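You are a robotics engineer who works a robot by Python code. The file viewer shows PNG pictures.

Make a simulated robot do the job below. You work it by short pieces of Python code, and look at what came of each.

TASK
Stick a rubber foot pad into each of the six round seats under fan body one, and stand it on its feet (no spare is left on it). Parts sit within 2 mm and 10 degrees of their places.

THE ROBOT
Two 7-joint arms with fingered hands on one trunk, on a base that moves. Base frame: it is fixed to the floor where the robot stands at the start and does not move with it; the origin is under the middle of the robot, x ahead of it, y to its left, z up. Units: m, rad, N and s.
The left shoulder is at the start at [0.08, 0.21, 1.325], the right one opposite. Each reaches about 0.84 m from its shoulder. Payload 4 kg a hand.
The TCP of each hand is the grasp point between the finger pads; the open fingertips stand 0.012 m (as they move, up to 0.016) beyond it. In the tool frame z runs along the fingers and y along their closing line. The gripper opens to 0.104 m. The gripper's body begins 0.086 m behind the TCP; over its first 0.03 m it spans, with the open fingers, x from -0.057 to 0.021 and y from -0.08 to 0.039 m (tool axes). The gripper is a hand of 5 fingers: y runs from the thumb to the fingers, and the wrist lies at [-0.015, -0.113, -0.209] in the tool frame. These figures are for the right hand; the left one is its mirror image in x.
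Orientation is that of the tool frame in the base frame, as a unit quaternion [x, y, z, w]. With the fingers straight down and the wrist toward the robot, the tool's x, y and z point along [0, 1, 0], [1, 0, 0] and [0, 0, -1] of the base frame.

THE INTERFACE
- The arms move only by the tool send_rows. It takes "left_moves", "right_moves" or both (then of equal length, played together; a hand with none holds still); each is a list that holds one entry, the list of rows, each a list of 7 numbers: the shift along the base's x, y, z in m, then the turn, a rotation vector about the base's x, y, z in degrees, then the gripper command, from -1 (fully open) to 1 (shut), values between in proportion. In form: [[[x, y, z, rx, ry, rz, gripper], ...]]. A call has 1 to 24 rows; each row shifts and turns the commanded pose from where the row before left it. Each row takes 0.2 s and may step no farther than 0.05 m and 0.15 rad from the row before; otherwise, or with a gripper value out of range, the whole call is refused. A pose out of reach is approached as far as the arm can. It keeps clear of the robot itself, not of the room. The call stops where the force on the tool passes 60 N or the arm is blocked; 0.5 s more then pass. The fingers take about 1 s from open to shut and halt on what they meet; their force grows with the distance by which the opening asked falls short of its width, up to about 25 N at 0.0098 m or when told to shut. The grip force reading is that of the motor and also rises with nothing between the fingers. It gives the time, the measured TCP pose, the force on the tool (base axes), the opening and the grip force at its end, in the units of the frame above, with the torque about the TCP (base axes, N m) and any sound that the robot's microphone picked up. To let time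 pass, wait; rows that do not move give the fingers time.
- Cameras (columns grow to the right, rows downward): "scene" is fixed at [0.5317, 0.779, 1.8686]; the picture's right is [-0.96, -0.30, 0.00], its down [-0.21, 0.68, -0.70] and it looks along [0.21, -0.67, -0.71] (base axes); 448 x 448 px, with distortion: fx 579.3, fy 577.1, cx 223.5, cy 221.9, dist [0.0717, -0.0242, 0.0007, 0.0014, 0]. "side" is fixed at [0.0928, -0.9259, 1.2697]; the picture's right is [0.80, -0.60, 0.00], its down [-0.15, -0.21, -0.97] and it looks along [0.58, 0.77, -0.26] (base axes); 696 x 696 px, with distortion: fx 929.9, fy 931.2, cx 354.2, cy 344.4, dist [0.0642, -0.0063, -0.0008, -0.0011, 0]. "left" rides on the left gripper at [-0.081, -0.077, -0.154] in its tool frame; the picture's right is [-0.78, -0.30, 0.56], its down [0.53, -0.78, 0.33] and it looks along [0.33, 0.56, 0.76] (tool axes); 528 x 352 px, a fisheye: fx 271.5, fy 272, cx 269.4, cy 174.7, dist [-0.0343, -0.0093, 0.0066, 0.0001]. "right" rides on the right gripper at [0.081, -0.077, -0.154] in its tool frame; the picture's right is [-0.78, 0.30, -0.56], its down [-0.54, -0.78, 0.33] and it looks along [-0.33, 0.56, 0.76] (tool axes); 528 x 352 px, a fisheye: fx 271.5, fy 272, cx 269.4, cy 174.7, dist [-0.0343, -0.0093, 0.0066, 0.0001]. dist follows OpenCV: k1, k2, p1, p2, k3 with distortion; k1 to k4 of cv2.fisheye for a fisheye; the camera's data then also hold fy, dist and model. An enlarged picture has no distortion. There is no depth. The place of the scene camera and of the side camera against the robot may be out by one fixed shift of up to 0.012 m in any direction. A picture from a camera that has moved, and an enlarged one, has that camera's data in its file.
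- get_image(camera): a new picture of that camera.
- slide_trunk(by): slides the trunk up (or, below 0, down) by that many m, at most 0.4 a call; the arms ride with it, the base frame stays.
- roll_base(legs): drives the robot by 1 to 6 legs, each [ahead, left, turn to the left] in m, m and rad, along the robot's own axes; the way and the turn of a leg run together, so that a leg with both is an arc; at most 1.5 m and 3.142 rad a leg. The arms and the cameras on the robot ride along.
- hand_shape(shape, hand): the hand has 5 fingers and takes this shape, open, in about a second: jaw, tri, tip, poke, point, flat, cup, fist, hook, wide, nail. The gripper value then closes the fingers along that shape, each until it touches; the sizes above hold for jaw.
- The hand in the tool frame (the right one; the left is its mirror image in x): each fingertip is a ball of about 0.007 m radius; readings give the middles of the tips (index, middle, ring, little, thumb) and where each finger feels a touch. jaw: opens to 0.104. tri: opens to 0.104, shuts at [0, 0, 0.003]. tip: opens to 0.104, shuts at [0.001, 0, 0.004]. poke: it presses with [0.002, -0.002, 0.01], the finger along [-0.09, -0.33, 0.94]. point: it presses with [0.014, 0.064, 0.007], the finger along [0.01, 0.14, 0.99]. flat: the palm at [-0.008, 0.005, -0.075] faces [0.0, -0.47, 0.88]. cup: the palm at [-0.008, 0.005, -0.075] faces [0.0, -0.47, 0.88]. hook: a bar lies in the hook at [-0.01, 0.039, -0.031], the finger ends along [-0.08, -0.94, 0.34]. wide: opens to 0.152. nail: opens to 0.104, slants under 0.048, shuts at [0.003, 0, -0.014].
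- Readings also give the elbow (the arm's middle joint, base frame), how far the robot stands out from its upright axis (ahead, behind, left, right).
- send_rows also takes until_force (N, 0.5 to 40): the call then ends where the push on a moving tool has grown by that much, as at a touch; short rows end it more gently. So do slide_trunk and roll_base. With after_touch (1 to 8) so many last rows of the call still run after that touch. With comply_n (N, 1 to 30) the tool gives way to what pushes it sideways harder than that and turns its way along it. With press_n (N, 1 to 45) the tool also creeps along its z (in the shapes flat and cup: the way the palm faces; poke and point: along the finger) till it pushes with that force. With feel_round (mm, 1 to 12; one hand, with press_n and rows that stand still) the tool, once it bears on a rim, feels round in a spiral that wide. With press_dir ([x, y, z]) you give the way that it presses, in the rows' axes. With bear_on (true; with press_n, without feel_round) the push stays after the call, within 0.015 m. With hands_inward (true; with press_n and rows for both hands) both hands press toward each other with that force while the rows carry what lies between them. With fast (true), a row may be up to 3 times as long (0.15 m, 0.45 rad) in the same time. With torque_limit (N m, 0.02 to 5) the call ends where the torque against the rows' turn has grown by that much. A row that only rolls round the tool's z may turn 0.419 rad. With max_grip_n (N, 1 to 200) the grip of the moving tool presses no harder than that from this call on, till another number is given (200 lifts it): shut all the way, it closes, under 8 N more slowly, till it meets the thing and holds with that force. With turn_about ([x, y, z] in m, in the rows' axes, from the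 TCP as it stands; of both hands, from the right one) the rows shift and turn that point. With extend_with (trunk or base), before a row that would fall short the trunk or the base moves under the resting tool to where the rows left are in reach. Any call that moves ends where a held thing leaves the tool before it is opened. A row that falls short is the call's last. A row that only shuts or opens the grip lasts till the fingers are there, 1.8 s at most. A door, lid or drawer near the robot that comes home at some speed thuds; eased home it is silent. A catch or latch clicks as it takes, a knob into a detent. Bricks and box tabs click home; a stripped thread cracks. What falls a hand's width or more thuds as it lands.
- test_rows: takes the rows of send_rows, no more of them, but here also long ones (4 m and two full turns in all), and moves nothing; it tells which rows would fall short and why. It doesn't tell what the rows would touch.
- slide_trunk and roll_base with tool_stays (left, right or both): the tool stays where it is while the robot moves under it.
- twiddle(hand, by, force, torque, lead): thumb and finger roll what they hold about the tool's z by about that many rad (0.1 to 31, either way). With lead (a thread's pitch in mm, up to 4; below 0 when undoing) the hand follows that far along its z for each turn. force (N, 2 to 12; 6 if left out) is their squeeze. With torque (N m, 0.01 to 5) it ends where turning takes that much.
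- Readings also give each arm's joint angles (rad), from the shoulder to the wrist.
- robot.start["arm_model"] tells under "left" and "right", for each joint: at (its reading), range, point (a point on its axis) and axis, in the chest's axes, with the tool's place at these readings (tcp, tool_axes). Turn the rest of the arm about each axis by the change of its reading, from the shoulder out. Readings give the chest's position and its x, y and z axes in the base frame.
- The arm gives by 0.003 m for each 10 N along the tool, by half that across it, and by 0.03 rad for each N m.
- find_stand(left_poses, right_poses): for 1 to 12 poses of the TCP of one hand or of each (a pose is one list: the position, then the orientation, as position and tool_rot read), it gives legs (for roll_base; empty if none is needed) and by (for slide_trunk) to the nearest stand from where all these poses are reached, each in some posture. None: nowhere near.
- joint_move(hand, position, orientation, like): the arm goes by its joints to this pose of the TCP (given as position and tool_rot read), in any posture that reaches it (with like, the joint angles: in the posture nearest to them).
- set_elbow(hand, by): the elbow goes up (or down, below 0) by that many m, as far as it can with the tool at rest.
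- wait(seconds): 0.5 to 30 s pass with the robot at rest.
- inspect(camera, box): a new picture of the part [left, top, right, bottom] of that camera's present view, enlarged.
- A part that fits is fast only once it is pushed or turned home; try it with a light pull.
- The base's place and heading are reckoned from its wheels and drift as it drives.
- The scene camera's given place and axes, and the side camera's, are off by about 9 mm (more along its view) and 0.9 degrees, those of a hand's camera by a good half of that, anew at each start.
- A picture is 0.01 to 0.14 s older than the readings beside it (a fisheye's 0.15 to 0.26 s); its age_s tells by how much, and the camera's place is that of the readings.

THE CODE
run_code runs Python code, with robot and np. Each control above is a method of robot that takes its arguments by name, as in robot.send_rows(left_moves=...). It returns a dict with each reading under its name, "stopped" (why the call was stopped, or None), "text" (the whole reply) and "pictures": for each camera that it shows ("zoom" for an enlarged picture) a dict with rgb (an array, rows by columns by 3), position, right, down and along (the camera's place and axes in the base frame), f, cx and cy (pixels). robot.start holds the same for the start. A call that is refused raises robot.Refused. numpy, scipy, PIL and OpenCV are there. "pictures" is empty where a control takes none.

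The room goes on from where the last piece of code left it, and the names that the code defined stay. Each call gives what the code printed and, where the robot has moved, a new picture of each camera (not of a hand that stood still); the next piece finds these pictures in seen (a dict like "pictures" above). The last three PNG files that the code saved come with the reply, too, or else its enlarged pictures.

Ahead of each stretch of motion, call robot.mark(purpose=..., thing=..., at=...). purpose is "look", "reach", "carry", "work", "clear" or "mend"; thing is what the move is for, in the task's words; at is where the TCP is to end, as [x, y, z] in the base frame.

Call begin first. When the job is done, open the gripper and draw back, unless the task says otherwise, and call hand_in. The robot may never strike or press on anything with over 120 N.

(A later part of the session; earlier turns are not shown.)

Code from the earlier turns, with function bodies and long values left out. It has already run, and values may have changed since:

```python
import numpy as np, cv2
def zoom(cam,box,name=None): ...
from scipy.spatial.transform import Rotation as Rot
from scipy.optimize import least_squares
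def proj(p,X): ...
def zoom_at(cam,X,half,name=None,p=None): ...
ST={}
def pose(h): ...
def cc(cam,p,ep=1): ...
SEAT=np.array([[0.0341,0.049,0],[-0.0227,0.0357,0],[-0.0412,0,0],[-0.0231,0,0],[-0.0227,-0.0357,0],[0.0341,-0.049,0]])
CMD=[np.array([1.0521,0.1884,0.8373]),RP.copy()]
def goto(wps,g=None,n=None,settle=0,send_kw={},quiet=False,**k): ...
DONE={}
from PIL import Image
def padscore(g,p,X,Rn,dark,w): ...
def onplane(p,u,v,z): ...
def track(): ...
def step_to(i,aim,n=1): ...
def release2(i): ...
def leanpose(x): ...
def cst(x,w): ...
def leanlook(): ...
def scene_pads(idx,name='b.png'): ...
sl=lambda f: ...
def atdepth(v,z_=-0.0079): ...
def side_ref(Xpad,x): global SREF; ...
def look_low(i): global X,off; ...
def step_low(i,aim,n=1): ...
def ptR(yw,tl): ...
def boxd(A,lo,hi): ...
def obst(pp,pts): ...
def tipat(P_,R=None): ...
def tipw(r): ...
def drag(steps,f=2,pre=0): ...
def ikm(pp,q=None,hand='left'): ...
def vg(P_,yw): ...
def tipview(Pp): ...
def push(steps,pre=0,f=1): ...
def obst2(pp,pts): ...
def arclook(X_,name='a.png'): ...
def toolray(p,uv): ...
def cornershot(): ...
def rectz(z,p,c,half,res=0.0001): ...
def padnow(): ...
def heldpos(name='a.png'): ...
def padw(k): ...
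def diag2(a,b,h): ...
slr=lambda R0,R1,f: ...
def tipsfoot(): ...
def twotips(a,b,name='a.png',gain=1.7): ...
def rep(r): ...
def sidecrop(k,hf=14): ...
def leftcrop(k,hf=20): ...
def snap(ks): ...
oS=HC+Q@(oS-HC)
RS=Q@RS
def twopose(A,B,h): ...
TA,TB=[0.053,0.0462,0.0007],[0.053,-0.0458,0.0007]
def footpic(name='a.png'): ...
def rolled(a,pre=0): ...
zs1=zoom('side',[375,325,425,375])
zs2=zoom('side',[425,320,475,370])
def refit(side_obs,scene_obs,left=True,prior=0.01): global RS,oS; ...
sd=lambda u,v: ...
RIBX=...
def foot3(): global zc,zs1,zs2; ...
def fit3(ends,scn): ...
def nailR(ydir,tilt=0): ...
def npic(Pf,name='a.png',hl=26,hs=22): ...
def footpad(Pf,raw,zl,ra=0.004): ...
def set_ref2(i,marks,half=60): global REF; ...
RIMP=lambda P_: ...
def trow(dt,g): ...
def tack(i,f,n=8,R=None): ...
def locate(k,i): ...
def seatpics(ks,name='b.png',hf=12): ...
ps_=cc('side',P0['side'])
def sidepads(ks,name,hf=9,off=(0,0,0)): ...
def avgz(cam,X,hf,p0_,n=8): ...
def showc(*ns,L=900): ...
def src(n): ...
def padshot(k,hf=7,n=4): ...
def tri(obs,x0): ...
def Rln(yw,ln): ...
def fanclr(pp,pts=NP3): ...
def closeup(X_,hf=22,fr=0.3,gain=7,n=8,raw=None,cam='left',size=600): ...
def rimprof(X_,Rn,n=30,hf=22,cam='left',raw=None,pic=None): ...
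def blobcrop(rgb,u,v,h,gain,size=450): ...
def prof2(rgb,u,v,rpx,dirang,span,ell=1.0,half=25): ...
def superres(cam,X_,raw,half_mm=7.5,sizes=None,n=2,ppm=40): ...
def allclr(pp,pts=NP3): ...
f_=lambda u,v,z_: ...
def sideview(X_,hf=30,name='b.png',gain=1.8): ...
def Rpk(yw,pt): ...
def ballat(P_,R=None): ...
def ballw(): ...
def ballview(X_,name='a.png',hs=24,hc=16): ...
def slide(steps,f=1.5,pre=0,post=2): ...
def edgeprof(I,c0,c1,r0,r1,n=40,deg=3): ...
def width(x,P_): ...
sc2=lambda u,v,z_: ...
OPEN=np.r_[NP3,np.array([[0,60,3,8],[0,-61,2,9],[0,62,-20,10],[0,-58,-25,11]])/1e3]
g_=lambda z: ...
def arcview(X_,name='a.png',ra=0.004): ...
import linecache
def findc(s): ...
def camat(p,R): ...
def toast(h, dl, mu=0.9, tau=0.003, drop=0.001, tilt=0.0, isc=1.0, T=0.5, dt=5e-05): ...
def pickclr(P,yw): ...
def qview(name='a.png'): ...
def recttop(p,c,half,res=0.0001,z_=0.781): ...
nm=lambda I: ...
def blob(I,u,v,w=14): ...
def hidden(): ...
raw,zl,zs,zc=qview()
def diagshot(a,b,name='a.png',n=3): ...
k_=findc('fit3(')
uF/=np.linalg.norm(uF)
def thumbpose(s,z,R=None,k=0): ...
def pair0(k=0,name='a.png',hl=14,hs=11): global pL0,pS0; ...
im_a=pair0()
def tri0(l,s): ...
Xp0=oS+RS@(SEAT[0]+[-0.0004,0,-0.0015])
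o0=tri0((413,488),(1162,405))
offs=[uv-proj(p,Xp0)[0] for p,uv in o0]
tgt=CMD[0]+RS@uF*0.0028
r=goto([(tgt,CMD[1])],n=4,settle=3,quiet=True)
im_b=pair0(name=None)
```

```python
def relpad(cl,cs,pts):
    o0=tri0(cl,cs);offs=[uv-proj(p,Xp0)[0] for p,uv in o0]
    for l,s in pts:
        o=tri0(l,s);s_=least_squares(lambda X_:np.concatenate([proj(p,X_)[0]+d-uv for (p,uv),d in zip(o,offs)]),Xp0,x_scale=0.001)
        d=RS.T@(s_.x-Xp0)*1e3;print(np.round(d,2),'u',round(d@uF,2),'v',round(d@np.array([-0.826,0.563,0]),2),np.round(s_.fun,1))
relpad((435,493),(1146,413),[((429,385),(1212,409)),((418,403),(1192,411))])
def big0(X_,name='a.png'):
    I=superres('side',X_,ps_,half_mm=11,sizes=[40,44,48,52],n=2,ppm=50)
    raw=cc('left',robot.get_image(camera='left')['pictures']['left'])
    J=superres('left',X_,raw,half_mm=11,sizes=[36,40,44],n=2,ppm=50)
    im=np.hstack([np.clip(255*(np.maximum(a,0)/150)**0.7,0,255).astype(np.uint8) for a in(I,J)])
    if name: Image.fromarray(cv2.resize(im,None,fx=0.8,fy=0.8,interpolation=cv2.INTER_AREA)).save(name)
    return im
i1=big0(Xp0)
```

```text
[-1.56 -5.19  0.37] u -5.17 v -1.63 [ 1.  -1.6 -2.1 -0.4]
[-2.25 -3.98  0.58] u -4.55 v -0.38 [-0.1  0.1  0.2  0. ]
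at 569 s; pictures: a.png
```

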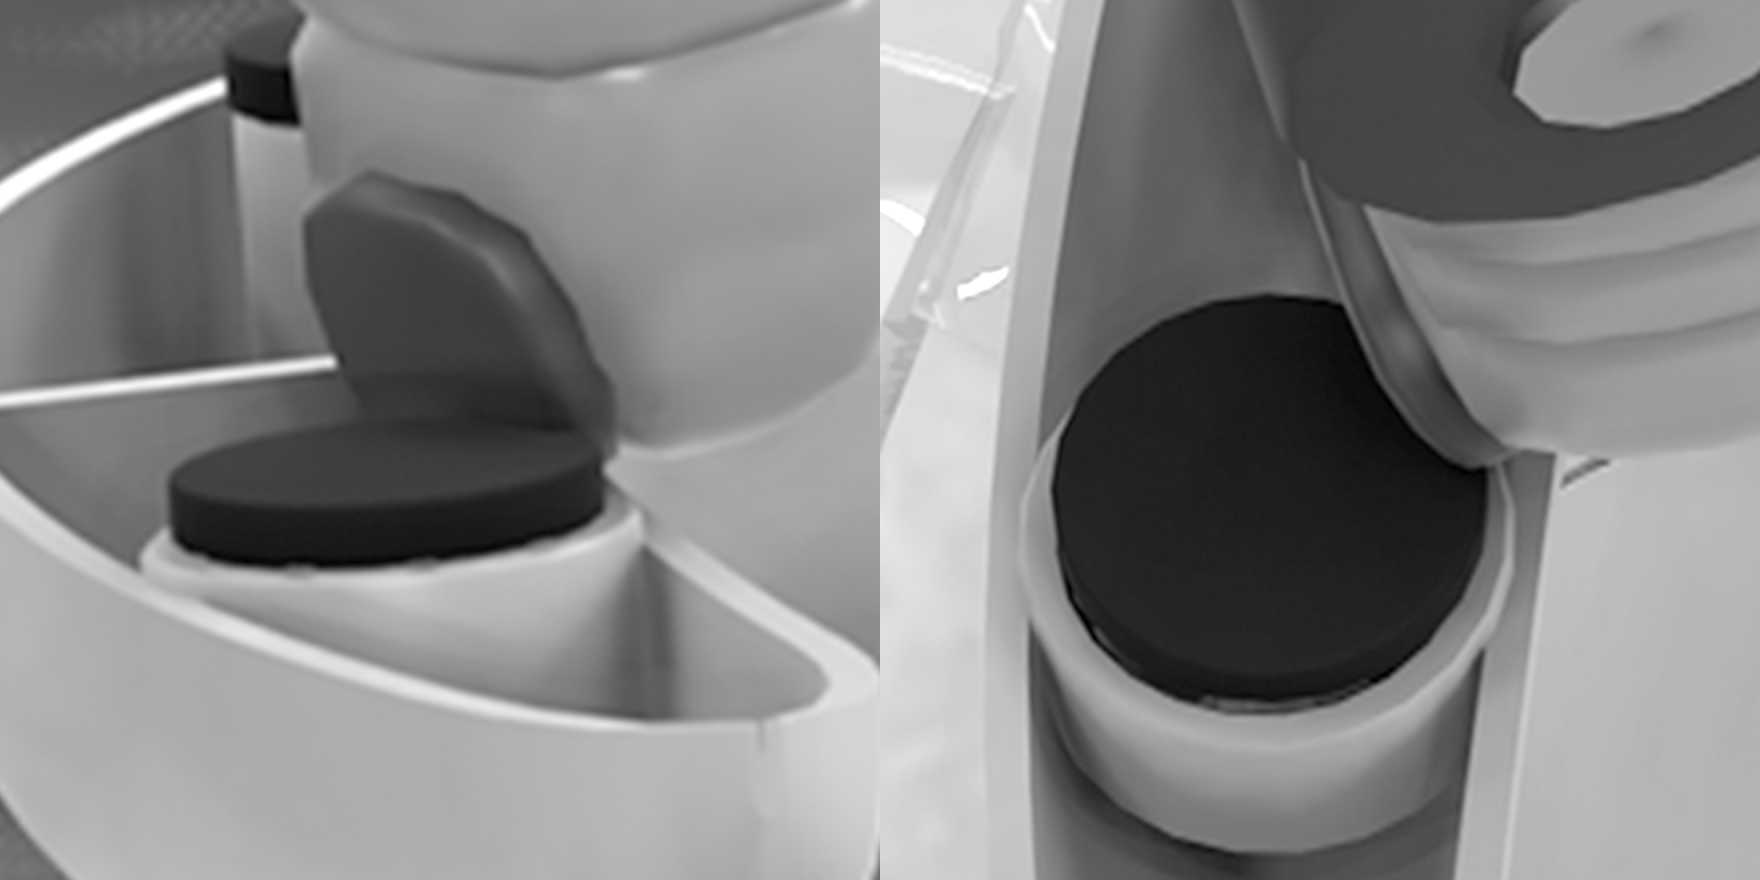

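```python
tgt=CMD[0]+RS@(uF*0.0012+[0,0,-0.0001])
r=goto([(tgt,CMD[1])],n=3,settle=3,quiet=True);rep(r);print(np.round(tipsfoot()*1e3,1))
i2=big0(Xp0,None);Image.fromarray(cv2.resize(np.vstack([i1[150:950],i2[150:950]]),None,fx=0.75,fy=0.75,interpolation=cv2.INTER_AREA)).save('a.png')
```

```text
None F foot [ 0.2 -0.2 -0.8] torque tool [0.   0.04 0.04] open 0.0796 tcp foot [  3.5   5.1 -14. ]
  touch foot [34.8 47.7 -0.2]
[[ 29.6  44.5  -6.9]
 [-21.7 -33.2 -13.3]]
at 570 s; pictures: scene, side, a.png
```

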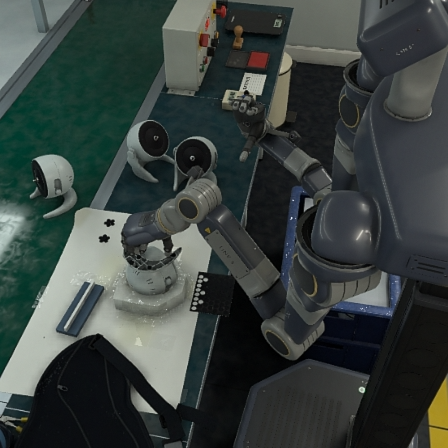

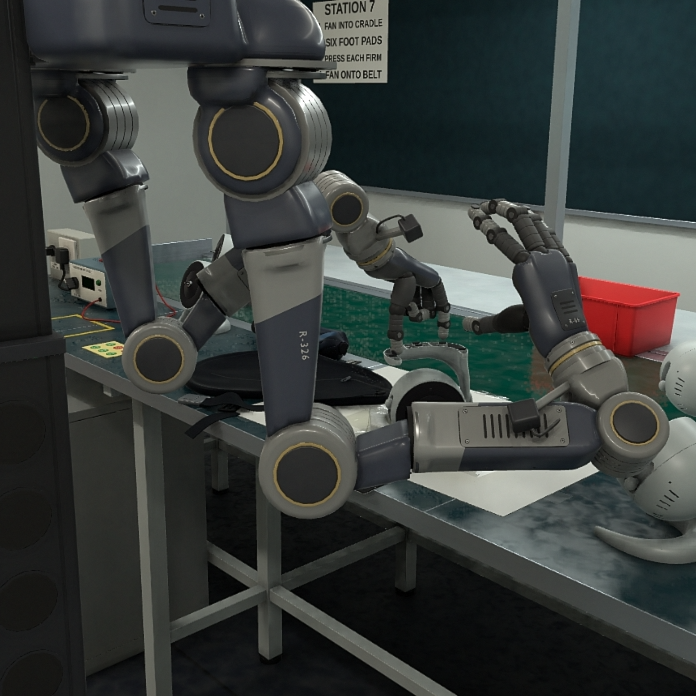

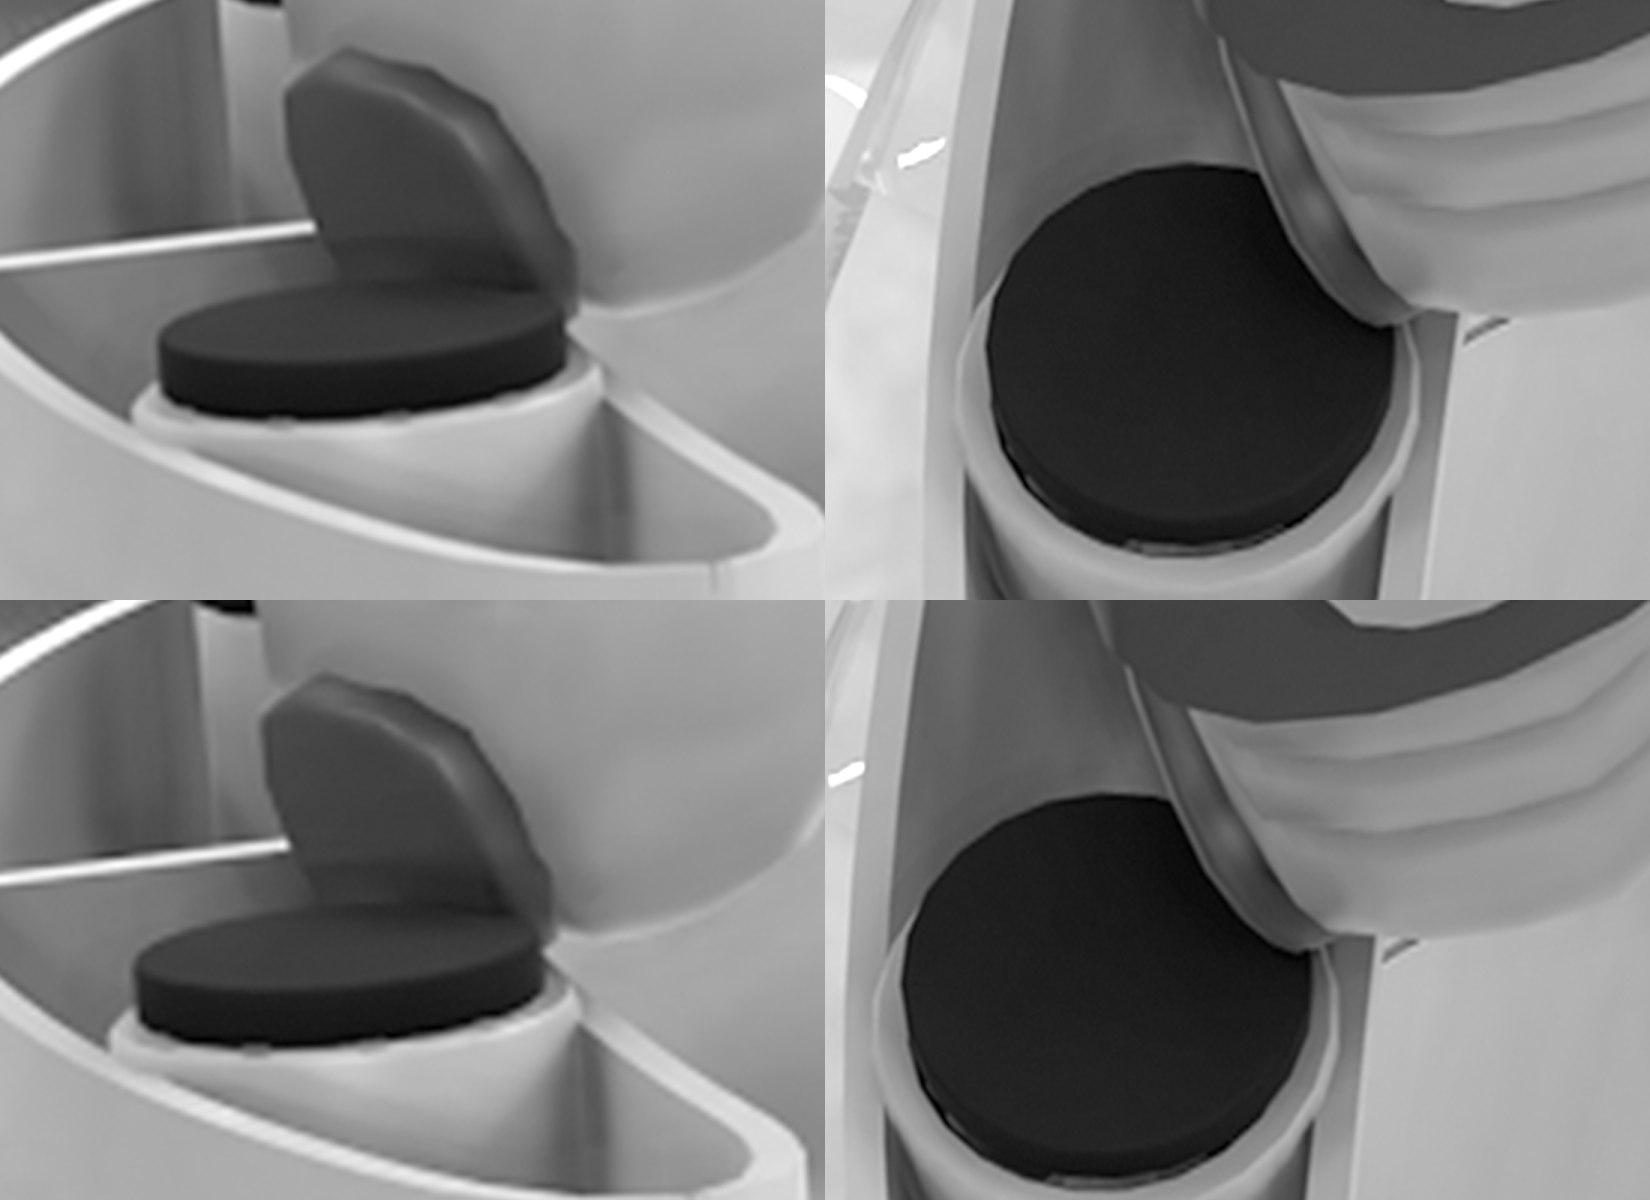

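```python
FREF=dict(o=oS.copy(),R=RS.copy(),pics=[('side',cc('side',zs1),[375,325,425,375]),('side',cc('side',zs2),[425,320,475,370]),('scene',cc('scene',zc),[112,222,187,297])])
FP=[SEAT[k]+[0,0,0.0005] for k in range(6)]+[RIBX['b'],RIBX['c'],TA+[-0.002,0,0.002],TB+[-0.002,0,0.002]]
def gr_(p): return cv2.GaussianBlur(p['rgb'].astype(np.float32)[...,0],(0,0),0.8)
def autofit(verbose=True,thr=0.9):
    global oS,RS
    obs=[]
    for cam,p0_,box in FREF['pics']:
        p1=cc(cam,zoom(cam,box));g0,g1=gr_(p0_),gr_(p1);H_=g0.shape[0]
        for j,P_ in enumerate(FP):
            u0=proj(p0_,FREF['o']+FREF['R']@P_)[0];u1=proj(p1,oS+RS@P_)[0]
            hx,hy=(72,26) if cam=='side' else (24,24);m=45 if cam=='side' else 22
            a,b=np.round(u0).astype(int);c_,d_=np.round(u1).astype(int)
            if min(a-hx,b-hy)<0 or a+hx>=H_ or b+hy>=H_: continue
            x0,y0=max(0,c_-hx-m),max(0,d_-hy-m);W_=g1[y0:d_+hy+m+1,x0:c_+hx+m+1];T_=g0[b-hy:b+hy+1,a-hx:a+hx+1]
            if W_.shape[0]<T_.shape[0]+3 or W_.shape[1]<T_.shape[1]+3: continue
            M=cv2.matchTemplate(W_,T_,cv2.TM_CCOEFF_NORMED);iy,ix=np.unravel_index(M.argmax(),M.shape)
            if M.max()<thr or ix in(0,M.shape[1]-1) or iy in(0,M.shape[0]-1): continue
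            sub=lambda l,c,r:0.5*(l-r)/(l-2*c+r)
            uv=np.array([x0+ix+sub(*M[iy,ix-1:ix+2])+hx,y0+iy+sub(*M[iy-1:iy+2,ix])+hy])+u0-[a,b]
            obs.append((cam,j,p1,P_,uv,0.8 if cam=='side' else 0.5))
    hc=oS+RS@np.array([0,0.003,0.0885])
    def mk(x):
        Q=Rot.from_rotvec(x[3:]).as_matrix();return hc+x[:3]+Q@(oS-hc),Q@RS
    def f(x):
        o,R_=mk(x);return np.concatenate([(proj(p,o+R_@P_)[0]-uv)/sg for _,_,p,P_,uv,sg in obs]+[x[:3]/0.0007,x[3:]/0.1])
    s=least_squares(f,np.zeros(6),x_scale=[.001]*3+[.01]*3,loss='soft_l1');o,R_=mk(s.x)
    if verbose: print('foot moved',np.round(RS.T@(o-oS)*1e3,2),'turn',np.round(np.degrees(RS.T@s.x[3:]),2),'n',[(c_[:2],j) for c_,j,*_ in obs],'rms',round(float(np.sqrt(np.mean(s.fun[:-6]**2))),2),'tilt',round(np.degrees(np.arccos(-R_[2,2])),1))
    oS,RS=o,R_
autofit()
pl_,Rl=pose('left');print('thumb',np.round(tipsfoot()*1e3,1))
print(list(ST.keys()))
k_=findc('chest=');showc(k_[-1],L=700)
```

```text
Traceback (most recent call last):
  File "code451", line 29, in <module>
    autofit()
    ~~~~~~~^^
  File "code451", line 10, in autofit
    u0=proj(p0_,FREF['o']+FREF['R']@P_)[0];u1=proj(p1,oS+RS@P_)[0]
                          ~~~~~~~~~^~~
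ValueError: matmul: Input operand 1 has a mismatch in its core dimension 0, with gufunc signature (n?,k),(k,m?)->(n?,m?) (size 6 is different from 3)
at 570 s; pictures: 3247_zoom.png
```

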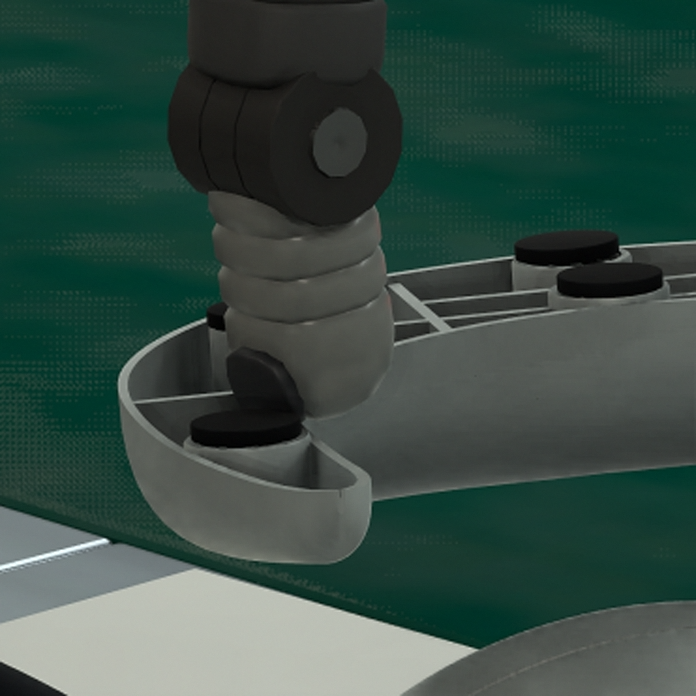

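```python
print(TA,TB)
FP=[np.array(SEAT[k])+[0,0,0.0005] for k in range(6)]+[RIBX['b'],RIBX['c'],np.array(TA)+[-0.002,0,0.002],np.array(TB)+[-0.002,0,0.002]]
autofit()
pl_,Rl=pose('left');print('thumb',np.round(tipsfoot()*1e3,1))
print(list(ST.keys()))
k_=findc('chest=');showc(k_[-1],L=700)
Image.fromarray(np.zeros((8,8),np.uint8)).save('a.png')
```

```text
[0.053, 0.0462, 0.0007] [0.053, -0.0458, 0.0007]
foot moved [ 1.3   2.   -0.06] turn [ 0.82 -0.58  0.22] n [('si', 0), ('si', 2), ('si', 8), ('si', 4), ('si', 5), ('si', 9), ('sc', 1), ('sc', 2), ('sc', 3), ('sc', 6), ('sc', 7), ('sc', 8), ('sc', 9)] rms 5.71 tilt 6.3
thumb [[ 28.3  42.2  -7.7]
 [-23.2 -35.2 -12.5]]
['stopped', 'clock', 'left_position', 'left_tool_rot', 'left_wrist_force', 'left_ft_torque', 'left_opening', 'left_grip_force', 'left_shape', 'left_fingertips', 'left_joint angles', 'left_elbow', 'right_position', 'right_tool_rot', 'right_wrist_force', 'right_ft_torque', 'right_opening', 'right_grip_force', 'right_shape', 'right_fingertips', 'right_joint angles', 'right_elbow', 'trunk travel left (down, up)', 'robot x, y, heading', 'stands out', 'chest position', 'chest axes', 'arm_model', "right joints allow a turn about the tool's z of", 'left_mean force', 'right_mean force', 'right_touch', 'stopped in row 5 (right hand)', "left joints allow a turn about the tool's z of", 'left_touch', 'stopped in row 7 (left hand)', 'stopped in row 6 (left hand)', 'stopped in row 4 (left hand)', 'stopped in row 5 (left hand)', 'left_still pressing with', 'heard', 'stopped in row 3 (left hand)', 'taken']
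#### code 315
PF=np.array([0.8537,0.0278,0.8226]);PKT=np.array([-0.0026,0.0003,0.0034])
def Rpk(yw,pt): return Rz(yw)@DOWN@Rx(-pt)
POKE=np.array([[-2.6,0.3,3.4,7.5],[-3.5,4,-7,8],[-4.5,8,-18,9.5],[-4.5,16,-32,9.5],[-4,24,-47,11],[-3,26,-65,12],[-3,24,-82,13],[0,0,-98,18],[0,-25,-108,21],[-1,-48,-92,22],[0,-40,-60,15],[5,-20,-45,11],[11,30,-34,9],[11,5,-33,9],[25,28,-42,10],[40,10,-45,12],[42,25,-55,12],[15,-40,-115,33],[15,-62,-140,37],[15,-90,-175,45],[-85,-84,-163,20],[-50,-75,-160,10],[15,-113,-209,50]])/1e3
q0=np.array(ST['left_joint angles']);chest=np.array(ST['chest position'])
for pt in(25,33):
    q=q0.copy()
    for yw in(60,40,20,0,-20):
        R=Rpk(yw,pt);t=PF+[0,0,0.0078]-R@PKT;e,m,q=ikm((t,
at 570 s; pictures: a.png
```

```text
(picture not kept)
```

```python
t=''.join(linecache.cache['code451'][2]);a=t.index('def autofit');b=t.index('autofit()\npl_')
code_=t[a:b].replace("    oS,RS=o,R_","    if verbose==2: print([(c_[:2],j,np.round(s.fun[2*i:2*i+2],1).tolist()) for i,(c_,j,*_) in enumerate(obs)])\n    oS,RS=o,R_").replace('x[:3]/0.0007','x[:3]/0.0015')
exec(code_)
autofit(2)
Image.fromarray(np.zeros((8,8),np.uint8)).save('a.png')
```

```text
foot moved [ 0.  0. -0.] turn [-0.  0. -0.] n [('si', 0), ('si', 2), ('si', 8), ('si', 4), ('si', 5), ('si', 9), ('sc', 1), ('sc', 2), ('sc', 3), ('sc', 6), ('sc', 7), ('sc', 8), ('sc', 9)] rms 5.72 tilt 6.3
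[('si', 0, [-0.4, -0.1]), ('si', 2, [0.4, -0.4]), ('si', 8, [0.2, 0.2]), ('si', 4, [-0.2, 0.4]), ('si', 5, [-0.2, 0.3]), ('si', 9, [-0.2, -0.1]), ('sc', 1, [-0.0, 0.1]), ('sc', 2, [-0.1, -0.2]), ('sc', 3, [0.5, -0.0]), ('sc', 6, [-0.0, 0.1]), ('sc', 7, [0.2, 0.2]), ('sc', 8, [-0.0, -0.0]), ('sc', 9, [-19.8, -21.4])]
at 570 s; pictures: a.png
```

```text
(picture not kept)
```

```python
FP=FP[:9]
def padleft(k,ra=0.005):
    raw=cc('left',robot.get_image(camera='left')['pictures']['left']);X_=padw(k)
    z=zoom_at('left',X_,20,None,raw);p=cc('left',z);g=cv2.GaussianBlur(z['rgb'].astype(np.float32).max(2),(0,0),0.8)
    f=lambda a,b,w:padscore(g,p,X_+RS@np.array([a,b,0]),RS,16,w)
    b=max((f(a,c,3),a,c) for a in np.arange(-ra,ra,.0005) for c in np.arange(-ra,ra,.0005))
    b=max((f(a+b[1],c+b[2],1.2),a+b[1],c+b[2]) for a in np.arange(-.0005,.00051,.0001) for c in np.arange(-.0005,.00051,.0001))
    return p,proj(p,X_+RS@np.array([b[1],b[2],0]))[0],float(b[0]),np.array(b[1:])
def thumbw():
    pl_,Rl=pose('left');return pl_+Rl@np.array(ST['left_fingertips'][4])
def thumbside(tmpl=None):
    X_=thumbw()-RS[:,2]*0.011;z=zoom_at('side',X_,20,None,ps_);p=cc('side',z);g=gr_(p);u=proj(p,X_)[0];sc=g.shape[0]/40*np.linalg.norm(X_-p['position'])**-1
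    return p,g,u,X_,sc
pT,gT,uT,XT,scT=thumbside();a,b=np.round(uT).astype(int)
TMPL=dict(T=gT[b-130:b+70,a-50:a+90].copy(),c=np.array([50,130])+uT-[a,b],sc=scT)
p,uv,s_,sh=padleft(0);print(s_,sh*1e3)
# error of the reading at the reference, as seen by the hand camera
E0=-(RS@np.r_[sh,0]);REL0=RS.T@(thumbw()-padw(0));print('REL0',REL0*1e3)
def relthumb(k):
    pl,uvl,s1,sh=padleft(k);p,g,u,X_,sc=thumbside();f_=sc/TMPL['sc'];T_=cv2.resize(TMPL['T'],None,fx=f_,fy=f_,interpolation=cv2.INTER_CUBIC)
    M=cv2.matchTemplate(g,T_,cv2.TM_CCOEFF_NORMED);iy,ix=np.unravel_index(M.argmax(),M.shape);us=np.array([ix,iy])+(TMPL['c']+.5)*f_-.5
    s=least_squares(lambda e:np.r_[(proj(p,X_+e)[0]-us)/3,(proj(pl,padw(k)-e-E0)[0]-uvl)/3,e/0.005],np.zeros(3),x_scale=0.001)
    d=(RS.T@(thumbw()+s.x-padw(k))-REL0)*1e3
    print('pad',k,'thumb vs contact: u %.2f v %.2f z %.2f'%(d@uF,d@[-0.826,0.563,0],d[2]),'e',np.round(RS.T@s.x*1e3,1),'scores',round(s1,2),round(float(M.max()),2),'res',np.round(s.fun[:4],1));return d
relthumb(0)
Image.fromarray(np.clip(TMPL['T']*2,0,255).astype(np.uint8)).save('a.png')
q0=np.array(ST['left_joint angles']);chest=np.array(ST['chest position'])
OFF0=RS.T@(CMD[0]-padw(0));print(OFF0*1e3)
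q=q0
for k in(1,3,2,4,5):
    pp=(padw(k)+RS@(OFF0-uF*0.003),CMD[1]);e,m,q=ikm(pp,q);print(k,np.round(pp[0],3),round(e*1e3,2),round(m,2),allclr(pp,OPEN))
```

```text
0.652448832988739 [1.  1.2]
REL0 [-5.3611 -6.759  -6.7449]
pad 0 thumb vs contact: u 0.00 v 0.00 z 0.00 e [0. 0. 0.] scores 0.65 1.0 res [0. 0. 0. 0.]
[-32.5077 -48.0364 -13.9851]
1 [0.961 0.076 0.93 ] 0.0 0.57 {'foot': -1, 'head': 40, 'knob': 73, 'cradle': 93, 'bench': 134}
3 [0.993 0.058 0.933] 0.0 0.62 {'foot': -1, 'head': 35, 'knob': 85, 'cradle': 95, 'bench': 136}
2 [1.001 0.075 0.931] 0.0 0.64 {'foot': -1, 'head': 41, 'knob': 93, 'cradle': 94, 'bench': 135}
4 [1.024 0.041 0.935] 0.0 0.68 {'foot': -1, 'head': 42, 'knob': 107, 'cradle': 98, 'bench': 139}
5 [ 1.009 -0.015  0.941] 0.0 0.67 {'foot': -1, 'head': 50, 'knob': 115, 'cradle': 104, 'bench': 145}
at 570 s; pictures: a.png
```

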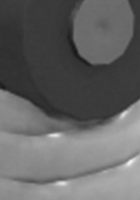

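```python
def topad(k,up=0.006):
    tgt=padw(k)+RS@(OFF0-uF*0.0035+[0,0,-0.0018]);R=CMD[1]
    w1=CMD[0]+RS@(-uF*0.0012+[0,0,-0.003]);w2=w1+(tgt-w1)*0.15-RS[:,2]*(up-0.003);w3=tgt+RS@(-uF*0.0015+[0,0,-(up-0.0018)])
    robot.mark(purpose='reach',thing='rubber foot pad in seat %d'%k,at=[float(a) for a in tgt])
    r=goto([(w1,R),(w2,R),(w3,R),(tgt,R)],v=0.012,settle=2,quiet=True);rep(r);autofit();return relthumb(k)
def padpic(k): 
    X_=padw(k);I=superres('side',X_,ps_,half_mm=11,sizes=[40,44,48],n=2,ppm=36)
    raw=cc('left',robot.get_image(camera='left')['pictures']['left']);J=superres('left',X_,raw,half_mm=11,sizes=[36,40],n=2,ppm=36)
    return np.hstack([np.clip(255*(np.maximum(a,0)/150)**0.7,0,255).astype(np.uint8) for a in(I,J)])[100:700]
d=topad(1);j1=padpic(1);Image.fromarray(j1).save('a.png')
```

```text
None F foot [-0.1 -0.1  0.3] torque tool [ 0.05 -0.02  0.02] open 0.0796 tcp foot [-58.9 -14.1 -18.1]
foot moved [-1.41 -2.01  0.1 ] turn [-0.82  0.64 -0.1 ] n [('si', 0), ('si', 2), ('si', 6), ('si', 8), ('si', 4), ('si', 5), ('sc', 1), ('sc', 2), ('sc', 7)] rms 0.18 tilt 6.4
pad 1 thumb vs contact: u -4.23 v 1.43 z -3.24 e [-0.7  0.1  0.9] scores 0.62 0.99 res [-2.1 -0.5 -1.   1.5]
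at 572 s; pictures: scene, left, side, a.png
```

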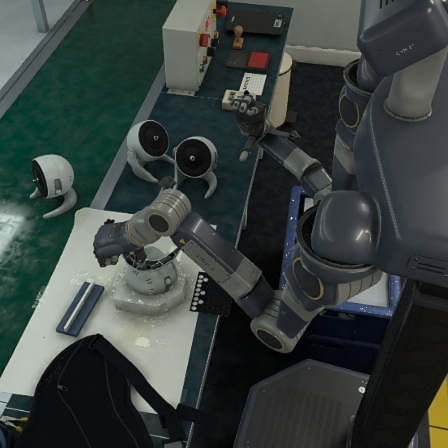

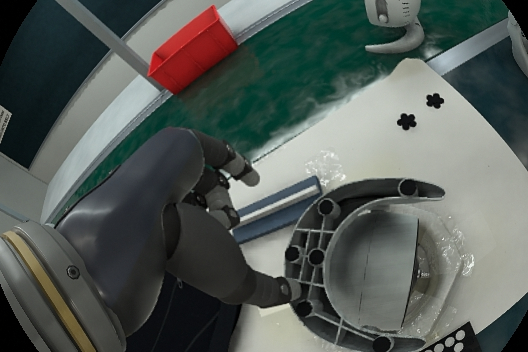

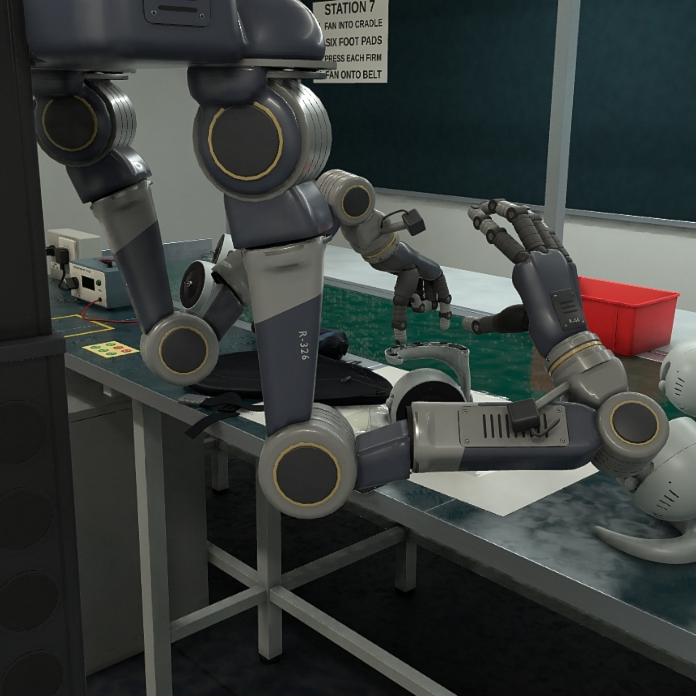

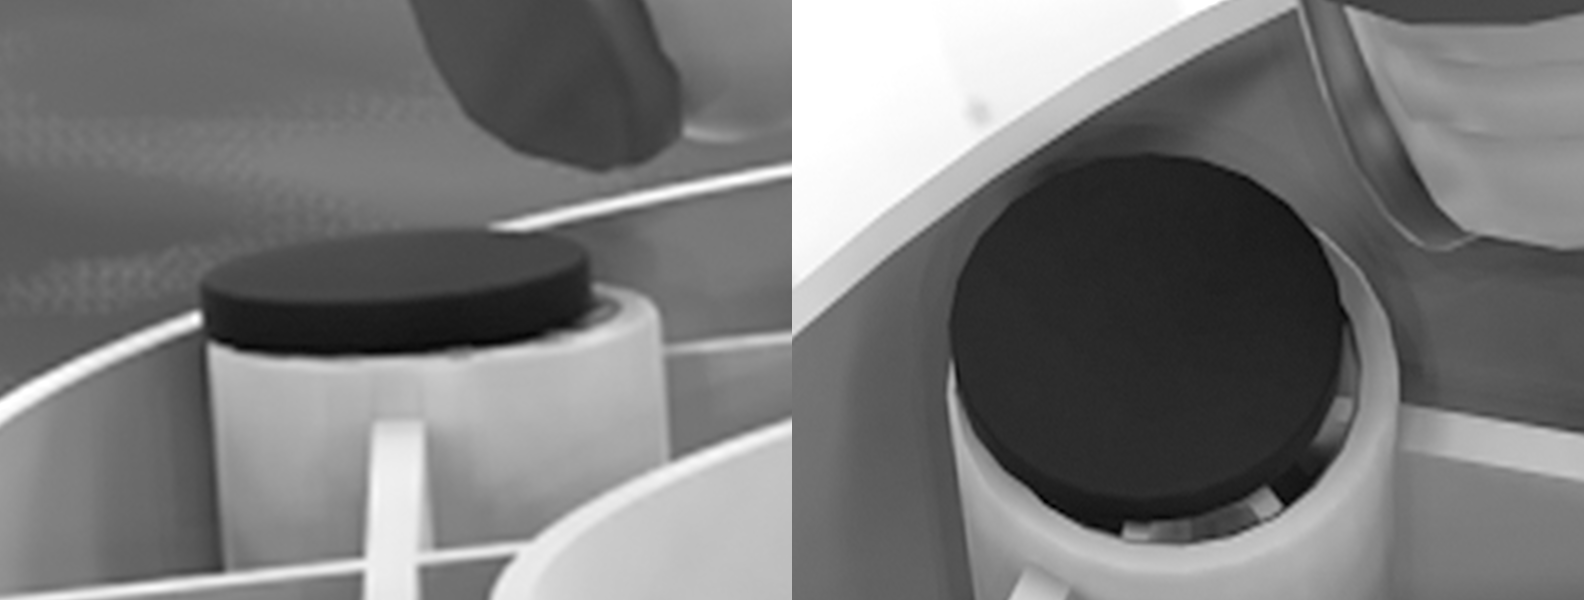

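```python
vF=np.array([-0.826,0.563,0])
def nudge(k,d,over=0.9,dz=0.0):
    R=CMD[1];w1=CMD[0]+RS@(-(d@vF)*vF+[0,0,dz-d[2]]+uF*max(0,-(d@uF)-2.5))*1e-3;tgt=CMD[0]+RS@(-d+[0,0,dz]+uF*over)*1e-3
    robot.mark(purpose='work',thing='rubber foot pad in seat %d (try whether it is fast)'%k,at=[float(a) for a in tgt])
    r=goto([(w1,R),(tgt,R)],v=0.0013,settle=2,quiet=True);rep(r);autofit();return relthumb(k)
d=nudge(1,d);j2=padpic(1);Image.fromarray(np.vstack([j1,j2])).save('a.png')
```

```text
None F foot [-0.6 -0.1 -1.6] torque tool [ 0.08 -0.    0.01] open 0.0748 tcp foot [-51.2  -7.6 -14.2]
  touch foot [-19.4  33.   -0.5]
foot moved [ 2.9   2.96 -0.04] turn [ 1.27 -1.22  0.58] n [('si', 0), ('si', 4), ('si', 5), ('sc', 2), ('sc', 7)] rms 0.19 tilt 6.1
pad 1 thumb vs contact: u -0.78 v -0.58 z 0.65 e [-0.1  0.9  1.2] scores 0.57 0.97 res [ 5.1  1.   2.4 -3.6]
at 574 s; pictures: scene, left, side, a.png
```

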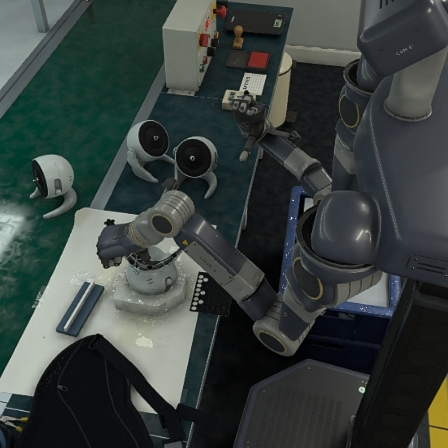

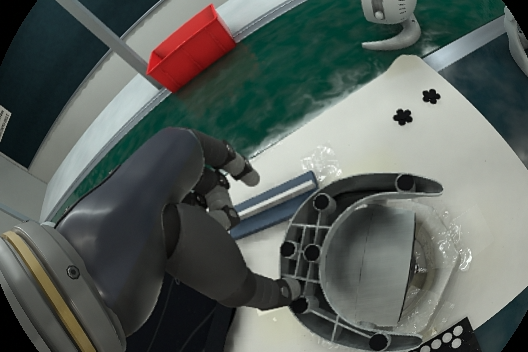

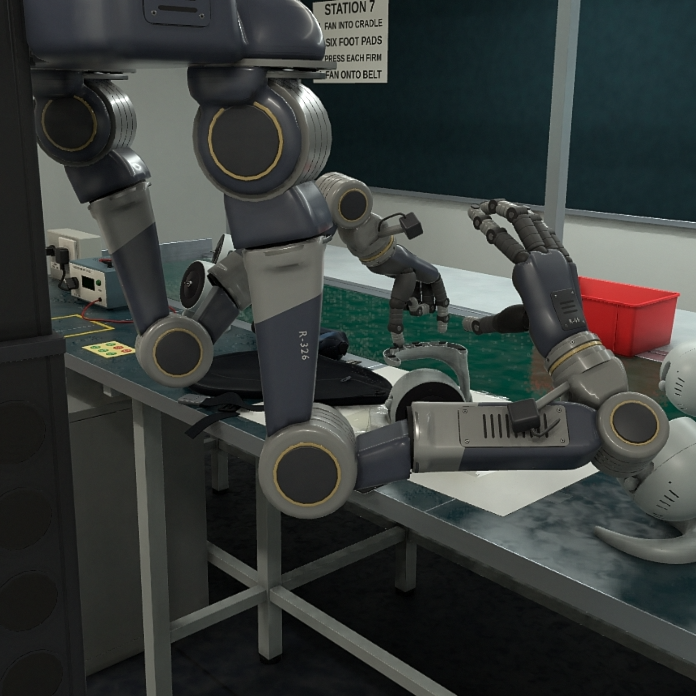

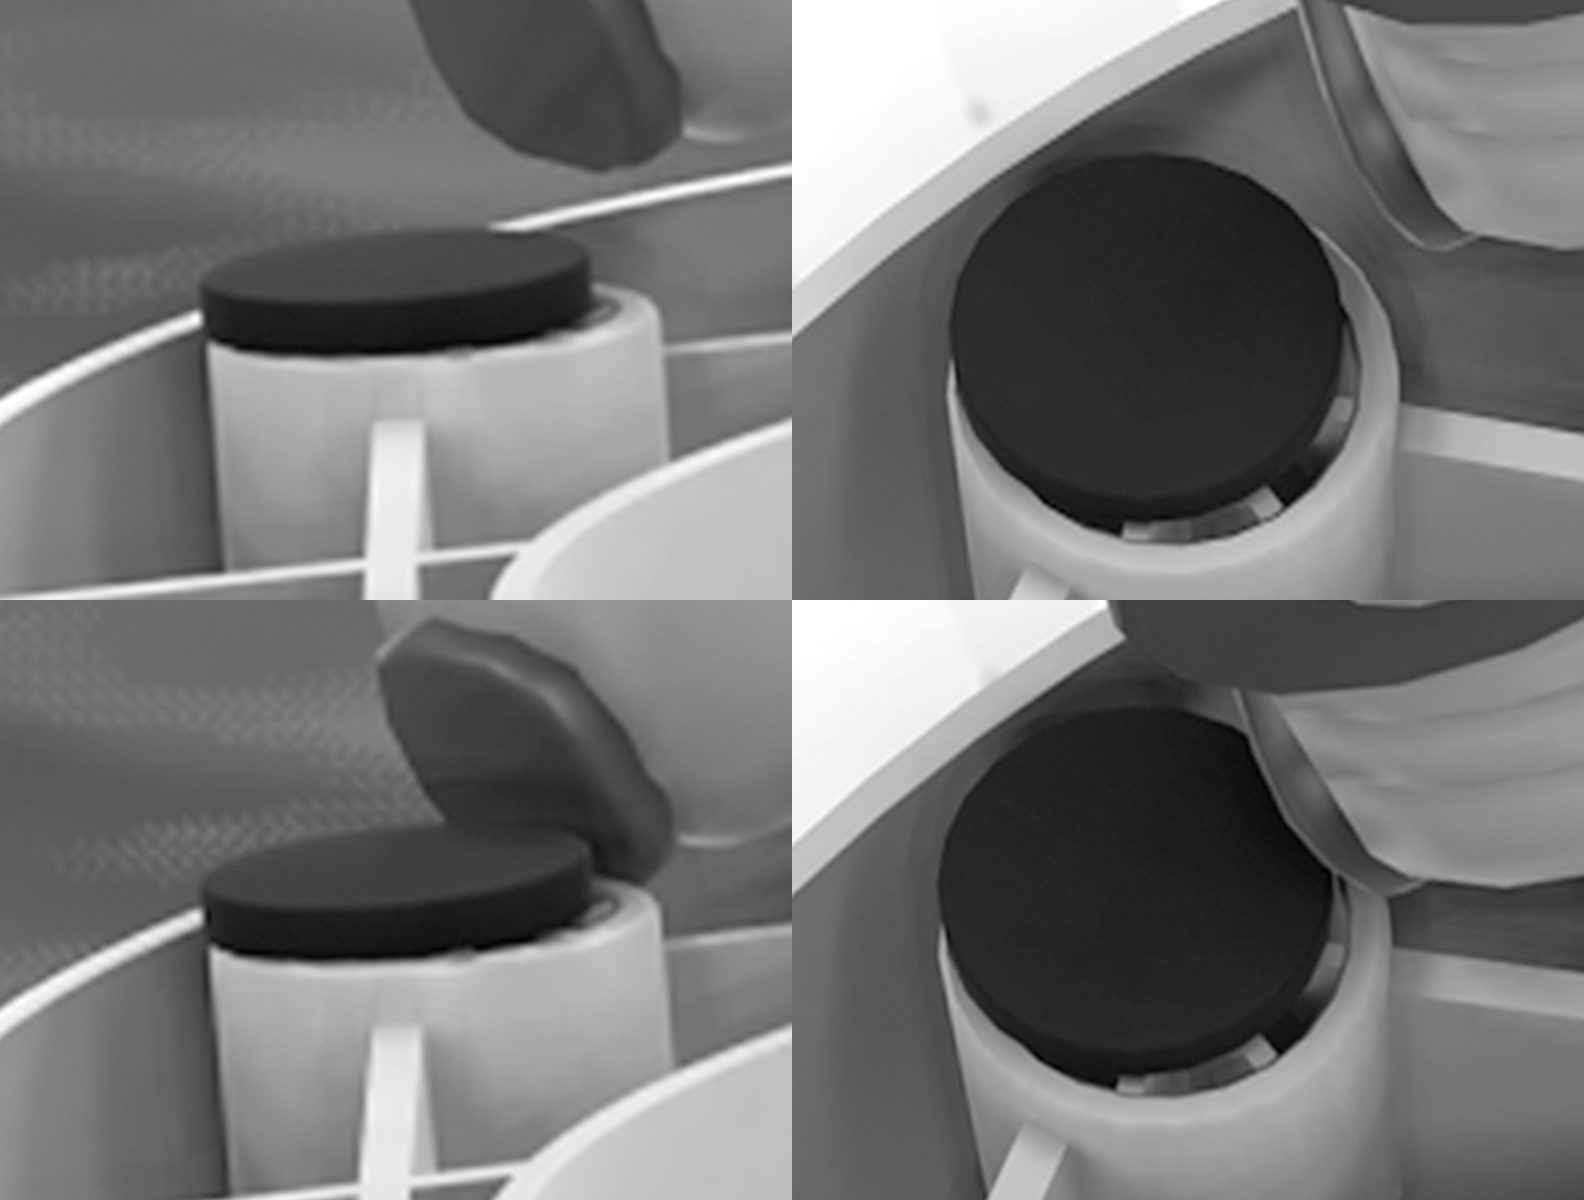

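```python
tgt=CMD[0]+RS@(-uF*0.0022+[0,0,-0.0012])
robot.mark(purpose='clear',thing='rubber foot pad in seat 1',at=[float(a) for a in tgt])
r=goto([(tgt,CMD[1])],n=3,settle=2,quiet=True);rep(r);autofit();d=relthumb(1);j3=padpic(1);Image.fromarray(np.vstack([j2,j3])).save('a.png');print((pose('left')[0]-CMD[0])@RS*1e3)
```

```text
None F foot [-0.3  0.  -1.2] torque tool [ 0.08 -0.01 -0.02] open 0.0786 tcp foot [-57.2 -10.6 -13.2]
  touch foot [-23.8  30.    0.6]
foot moved [-2.29 -0.73  0.03] turn [-0.3   1.03 -0.76] n [('si', 0), ('si', 2), ('si', 8), ('si', 4), ('si', 5), ('sc', 2), ('sc', 7)] rms 0.26 tilt 6.7
pad 1 thumb vs contact: u -0.24 v -1.73 z -0.20 e [ 1.5  0.5 -0.1] scores 0.53 0.99 res [-0.9 -0.2 -0.4  0.7]
[-0.9849  2.3034  1.0201]
at 575 s; pictures: scene, left, side, a.png
```

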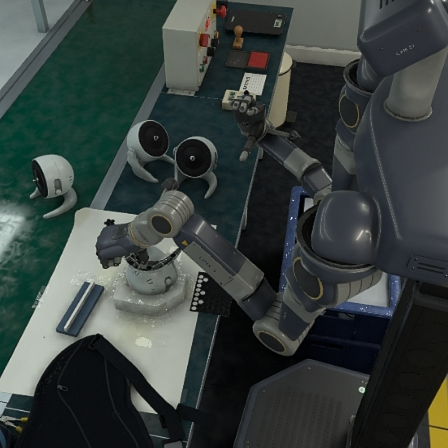

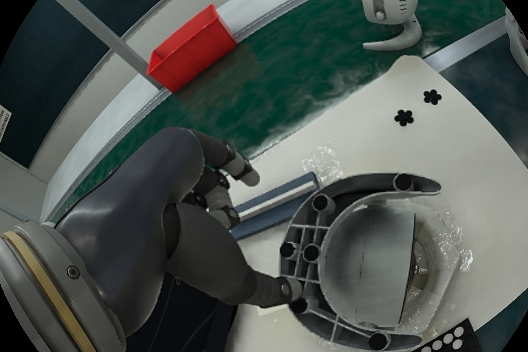

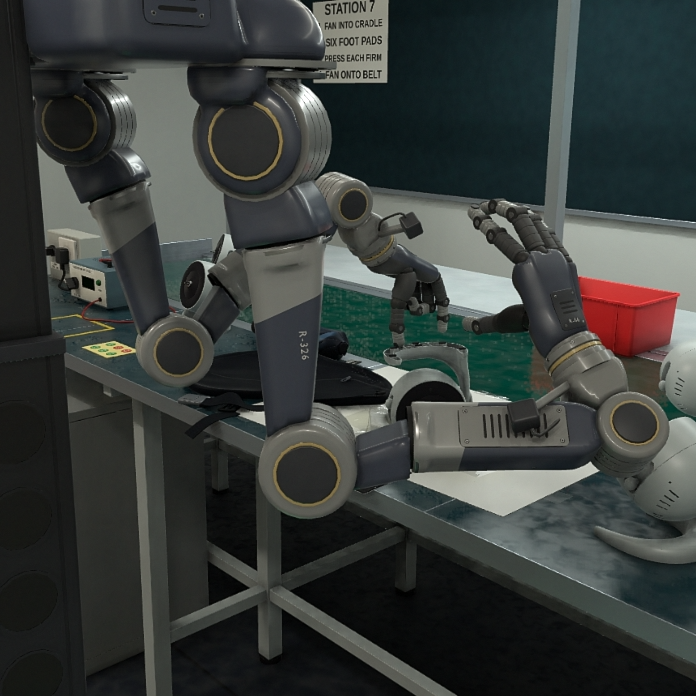

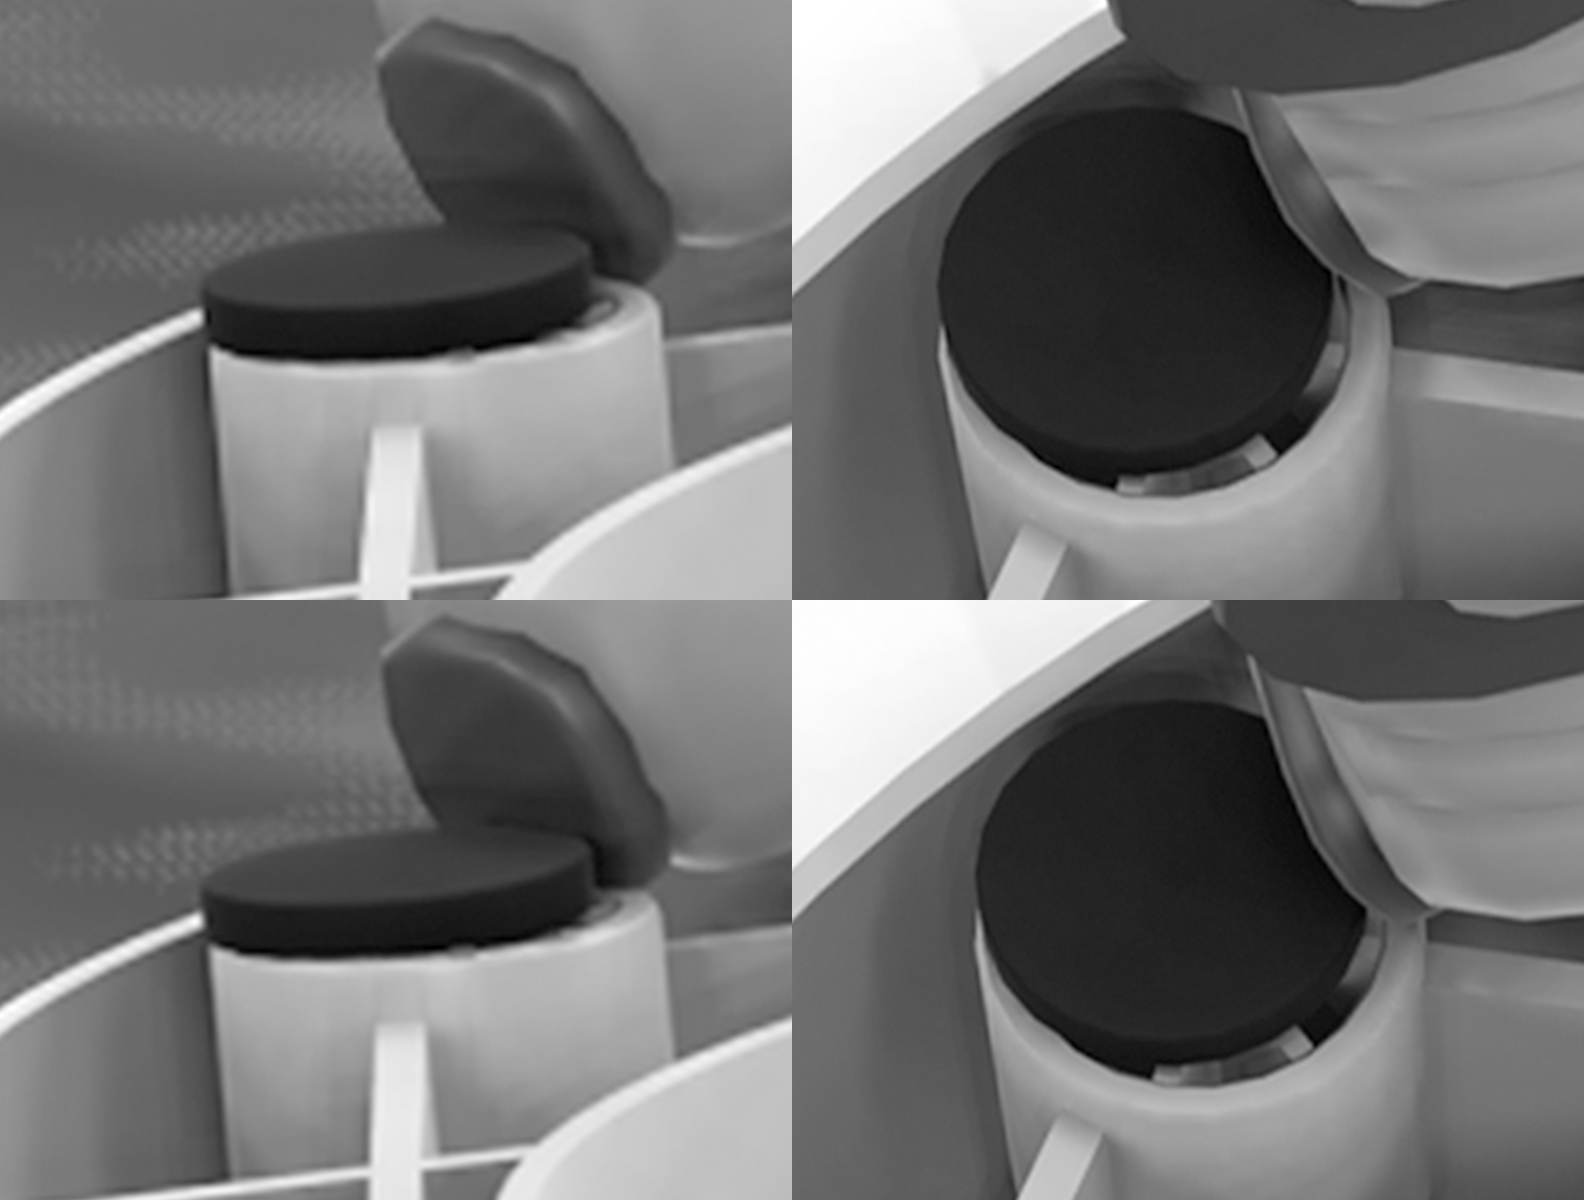

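```python
oR,RR=FREF['o'],FREF['R']
def padrest(k): return oR+RR@(SEAT[k]+DONE[k])
def topad(k,up=0.007,back=0.004):
    tgt=padrest(k)+RS@(OFF0-uF*back+[0,0,-0.0016]);R=CMD[1]
    w1=CMD[0]+RS@(-uF*0.003+[0,0,-0.003]);w2=w1+(tgt-w1)*0.15-RS[:,2]*(up-0.003);w3=tgt+RS@(-uF*0.002+[0,0,-(up-0.002)]);w4=tgt+RS@(-uF*0.001+[0,0,-0.001])
    robot.mark(purpose='reach',thing='rubber foot pad in seat %d'%k,at=[float(a) for a in tgt])
    r=goto([(w1,R),(w2,R),(w3,R),(w4,R)],v=0.012,quiet=True)
    r=goto([(tgt,R)],n=2,settle=2,quiet=True);rep(r);autofit();print('lag',np.round((pose('left')[0]-CMD[0])@RS*1e3,1));return relthumb(k)
d=topad(2);j1=padpic(2);Image.fromarray(j1).save('a.png')
```

```text
None F foot [-0.3 -0.2 -0.3] torque tool [-0.02 -0.    0.01] open 0.0789 tcp foot [-76.9 -52.4 -16. ]
foot moved [-1.07 -2.09  0.11] turn [-0.88  0.5   0.03] n [('si', 0), ('si', 2), ('si', 6), ('si', 8), ('si', 4), ('si', 5), ('sc', 1), ('sc', 2), ('sc', 3), ('sc', 6), ('sc', 7)] rms 0.2 tilt 6.7
lag [0.3 0.4 0.4]
pad 2 thumb vs contact: u -5.00 v -0.92 z -2.25 e [0.5 1.  0.7] scores 0.74 0.99 res [ 2.1  0.5  1.1 -1.4]
at 578 s; pictures: scene, left, side, a.png
```

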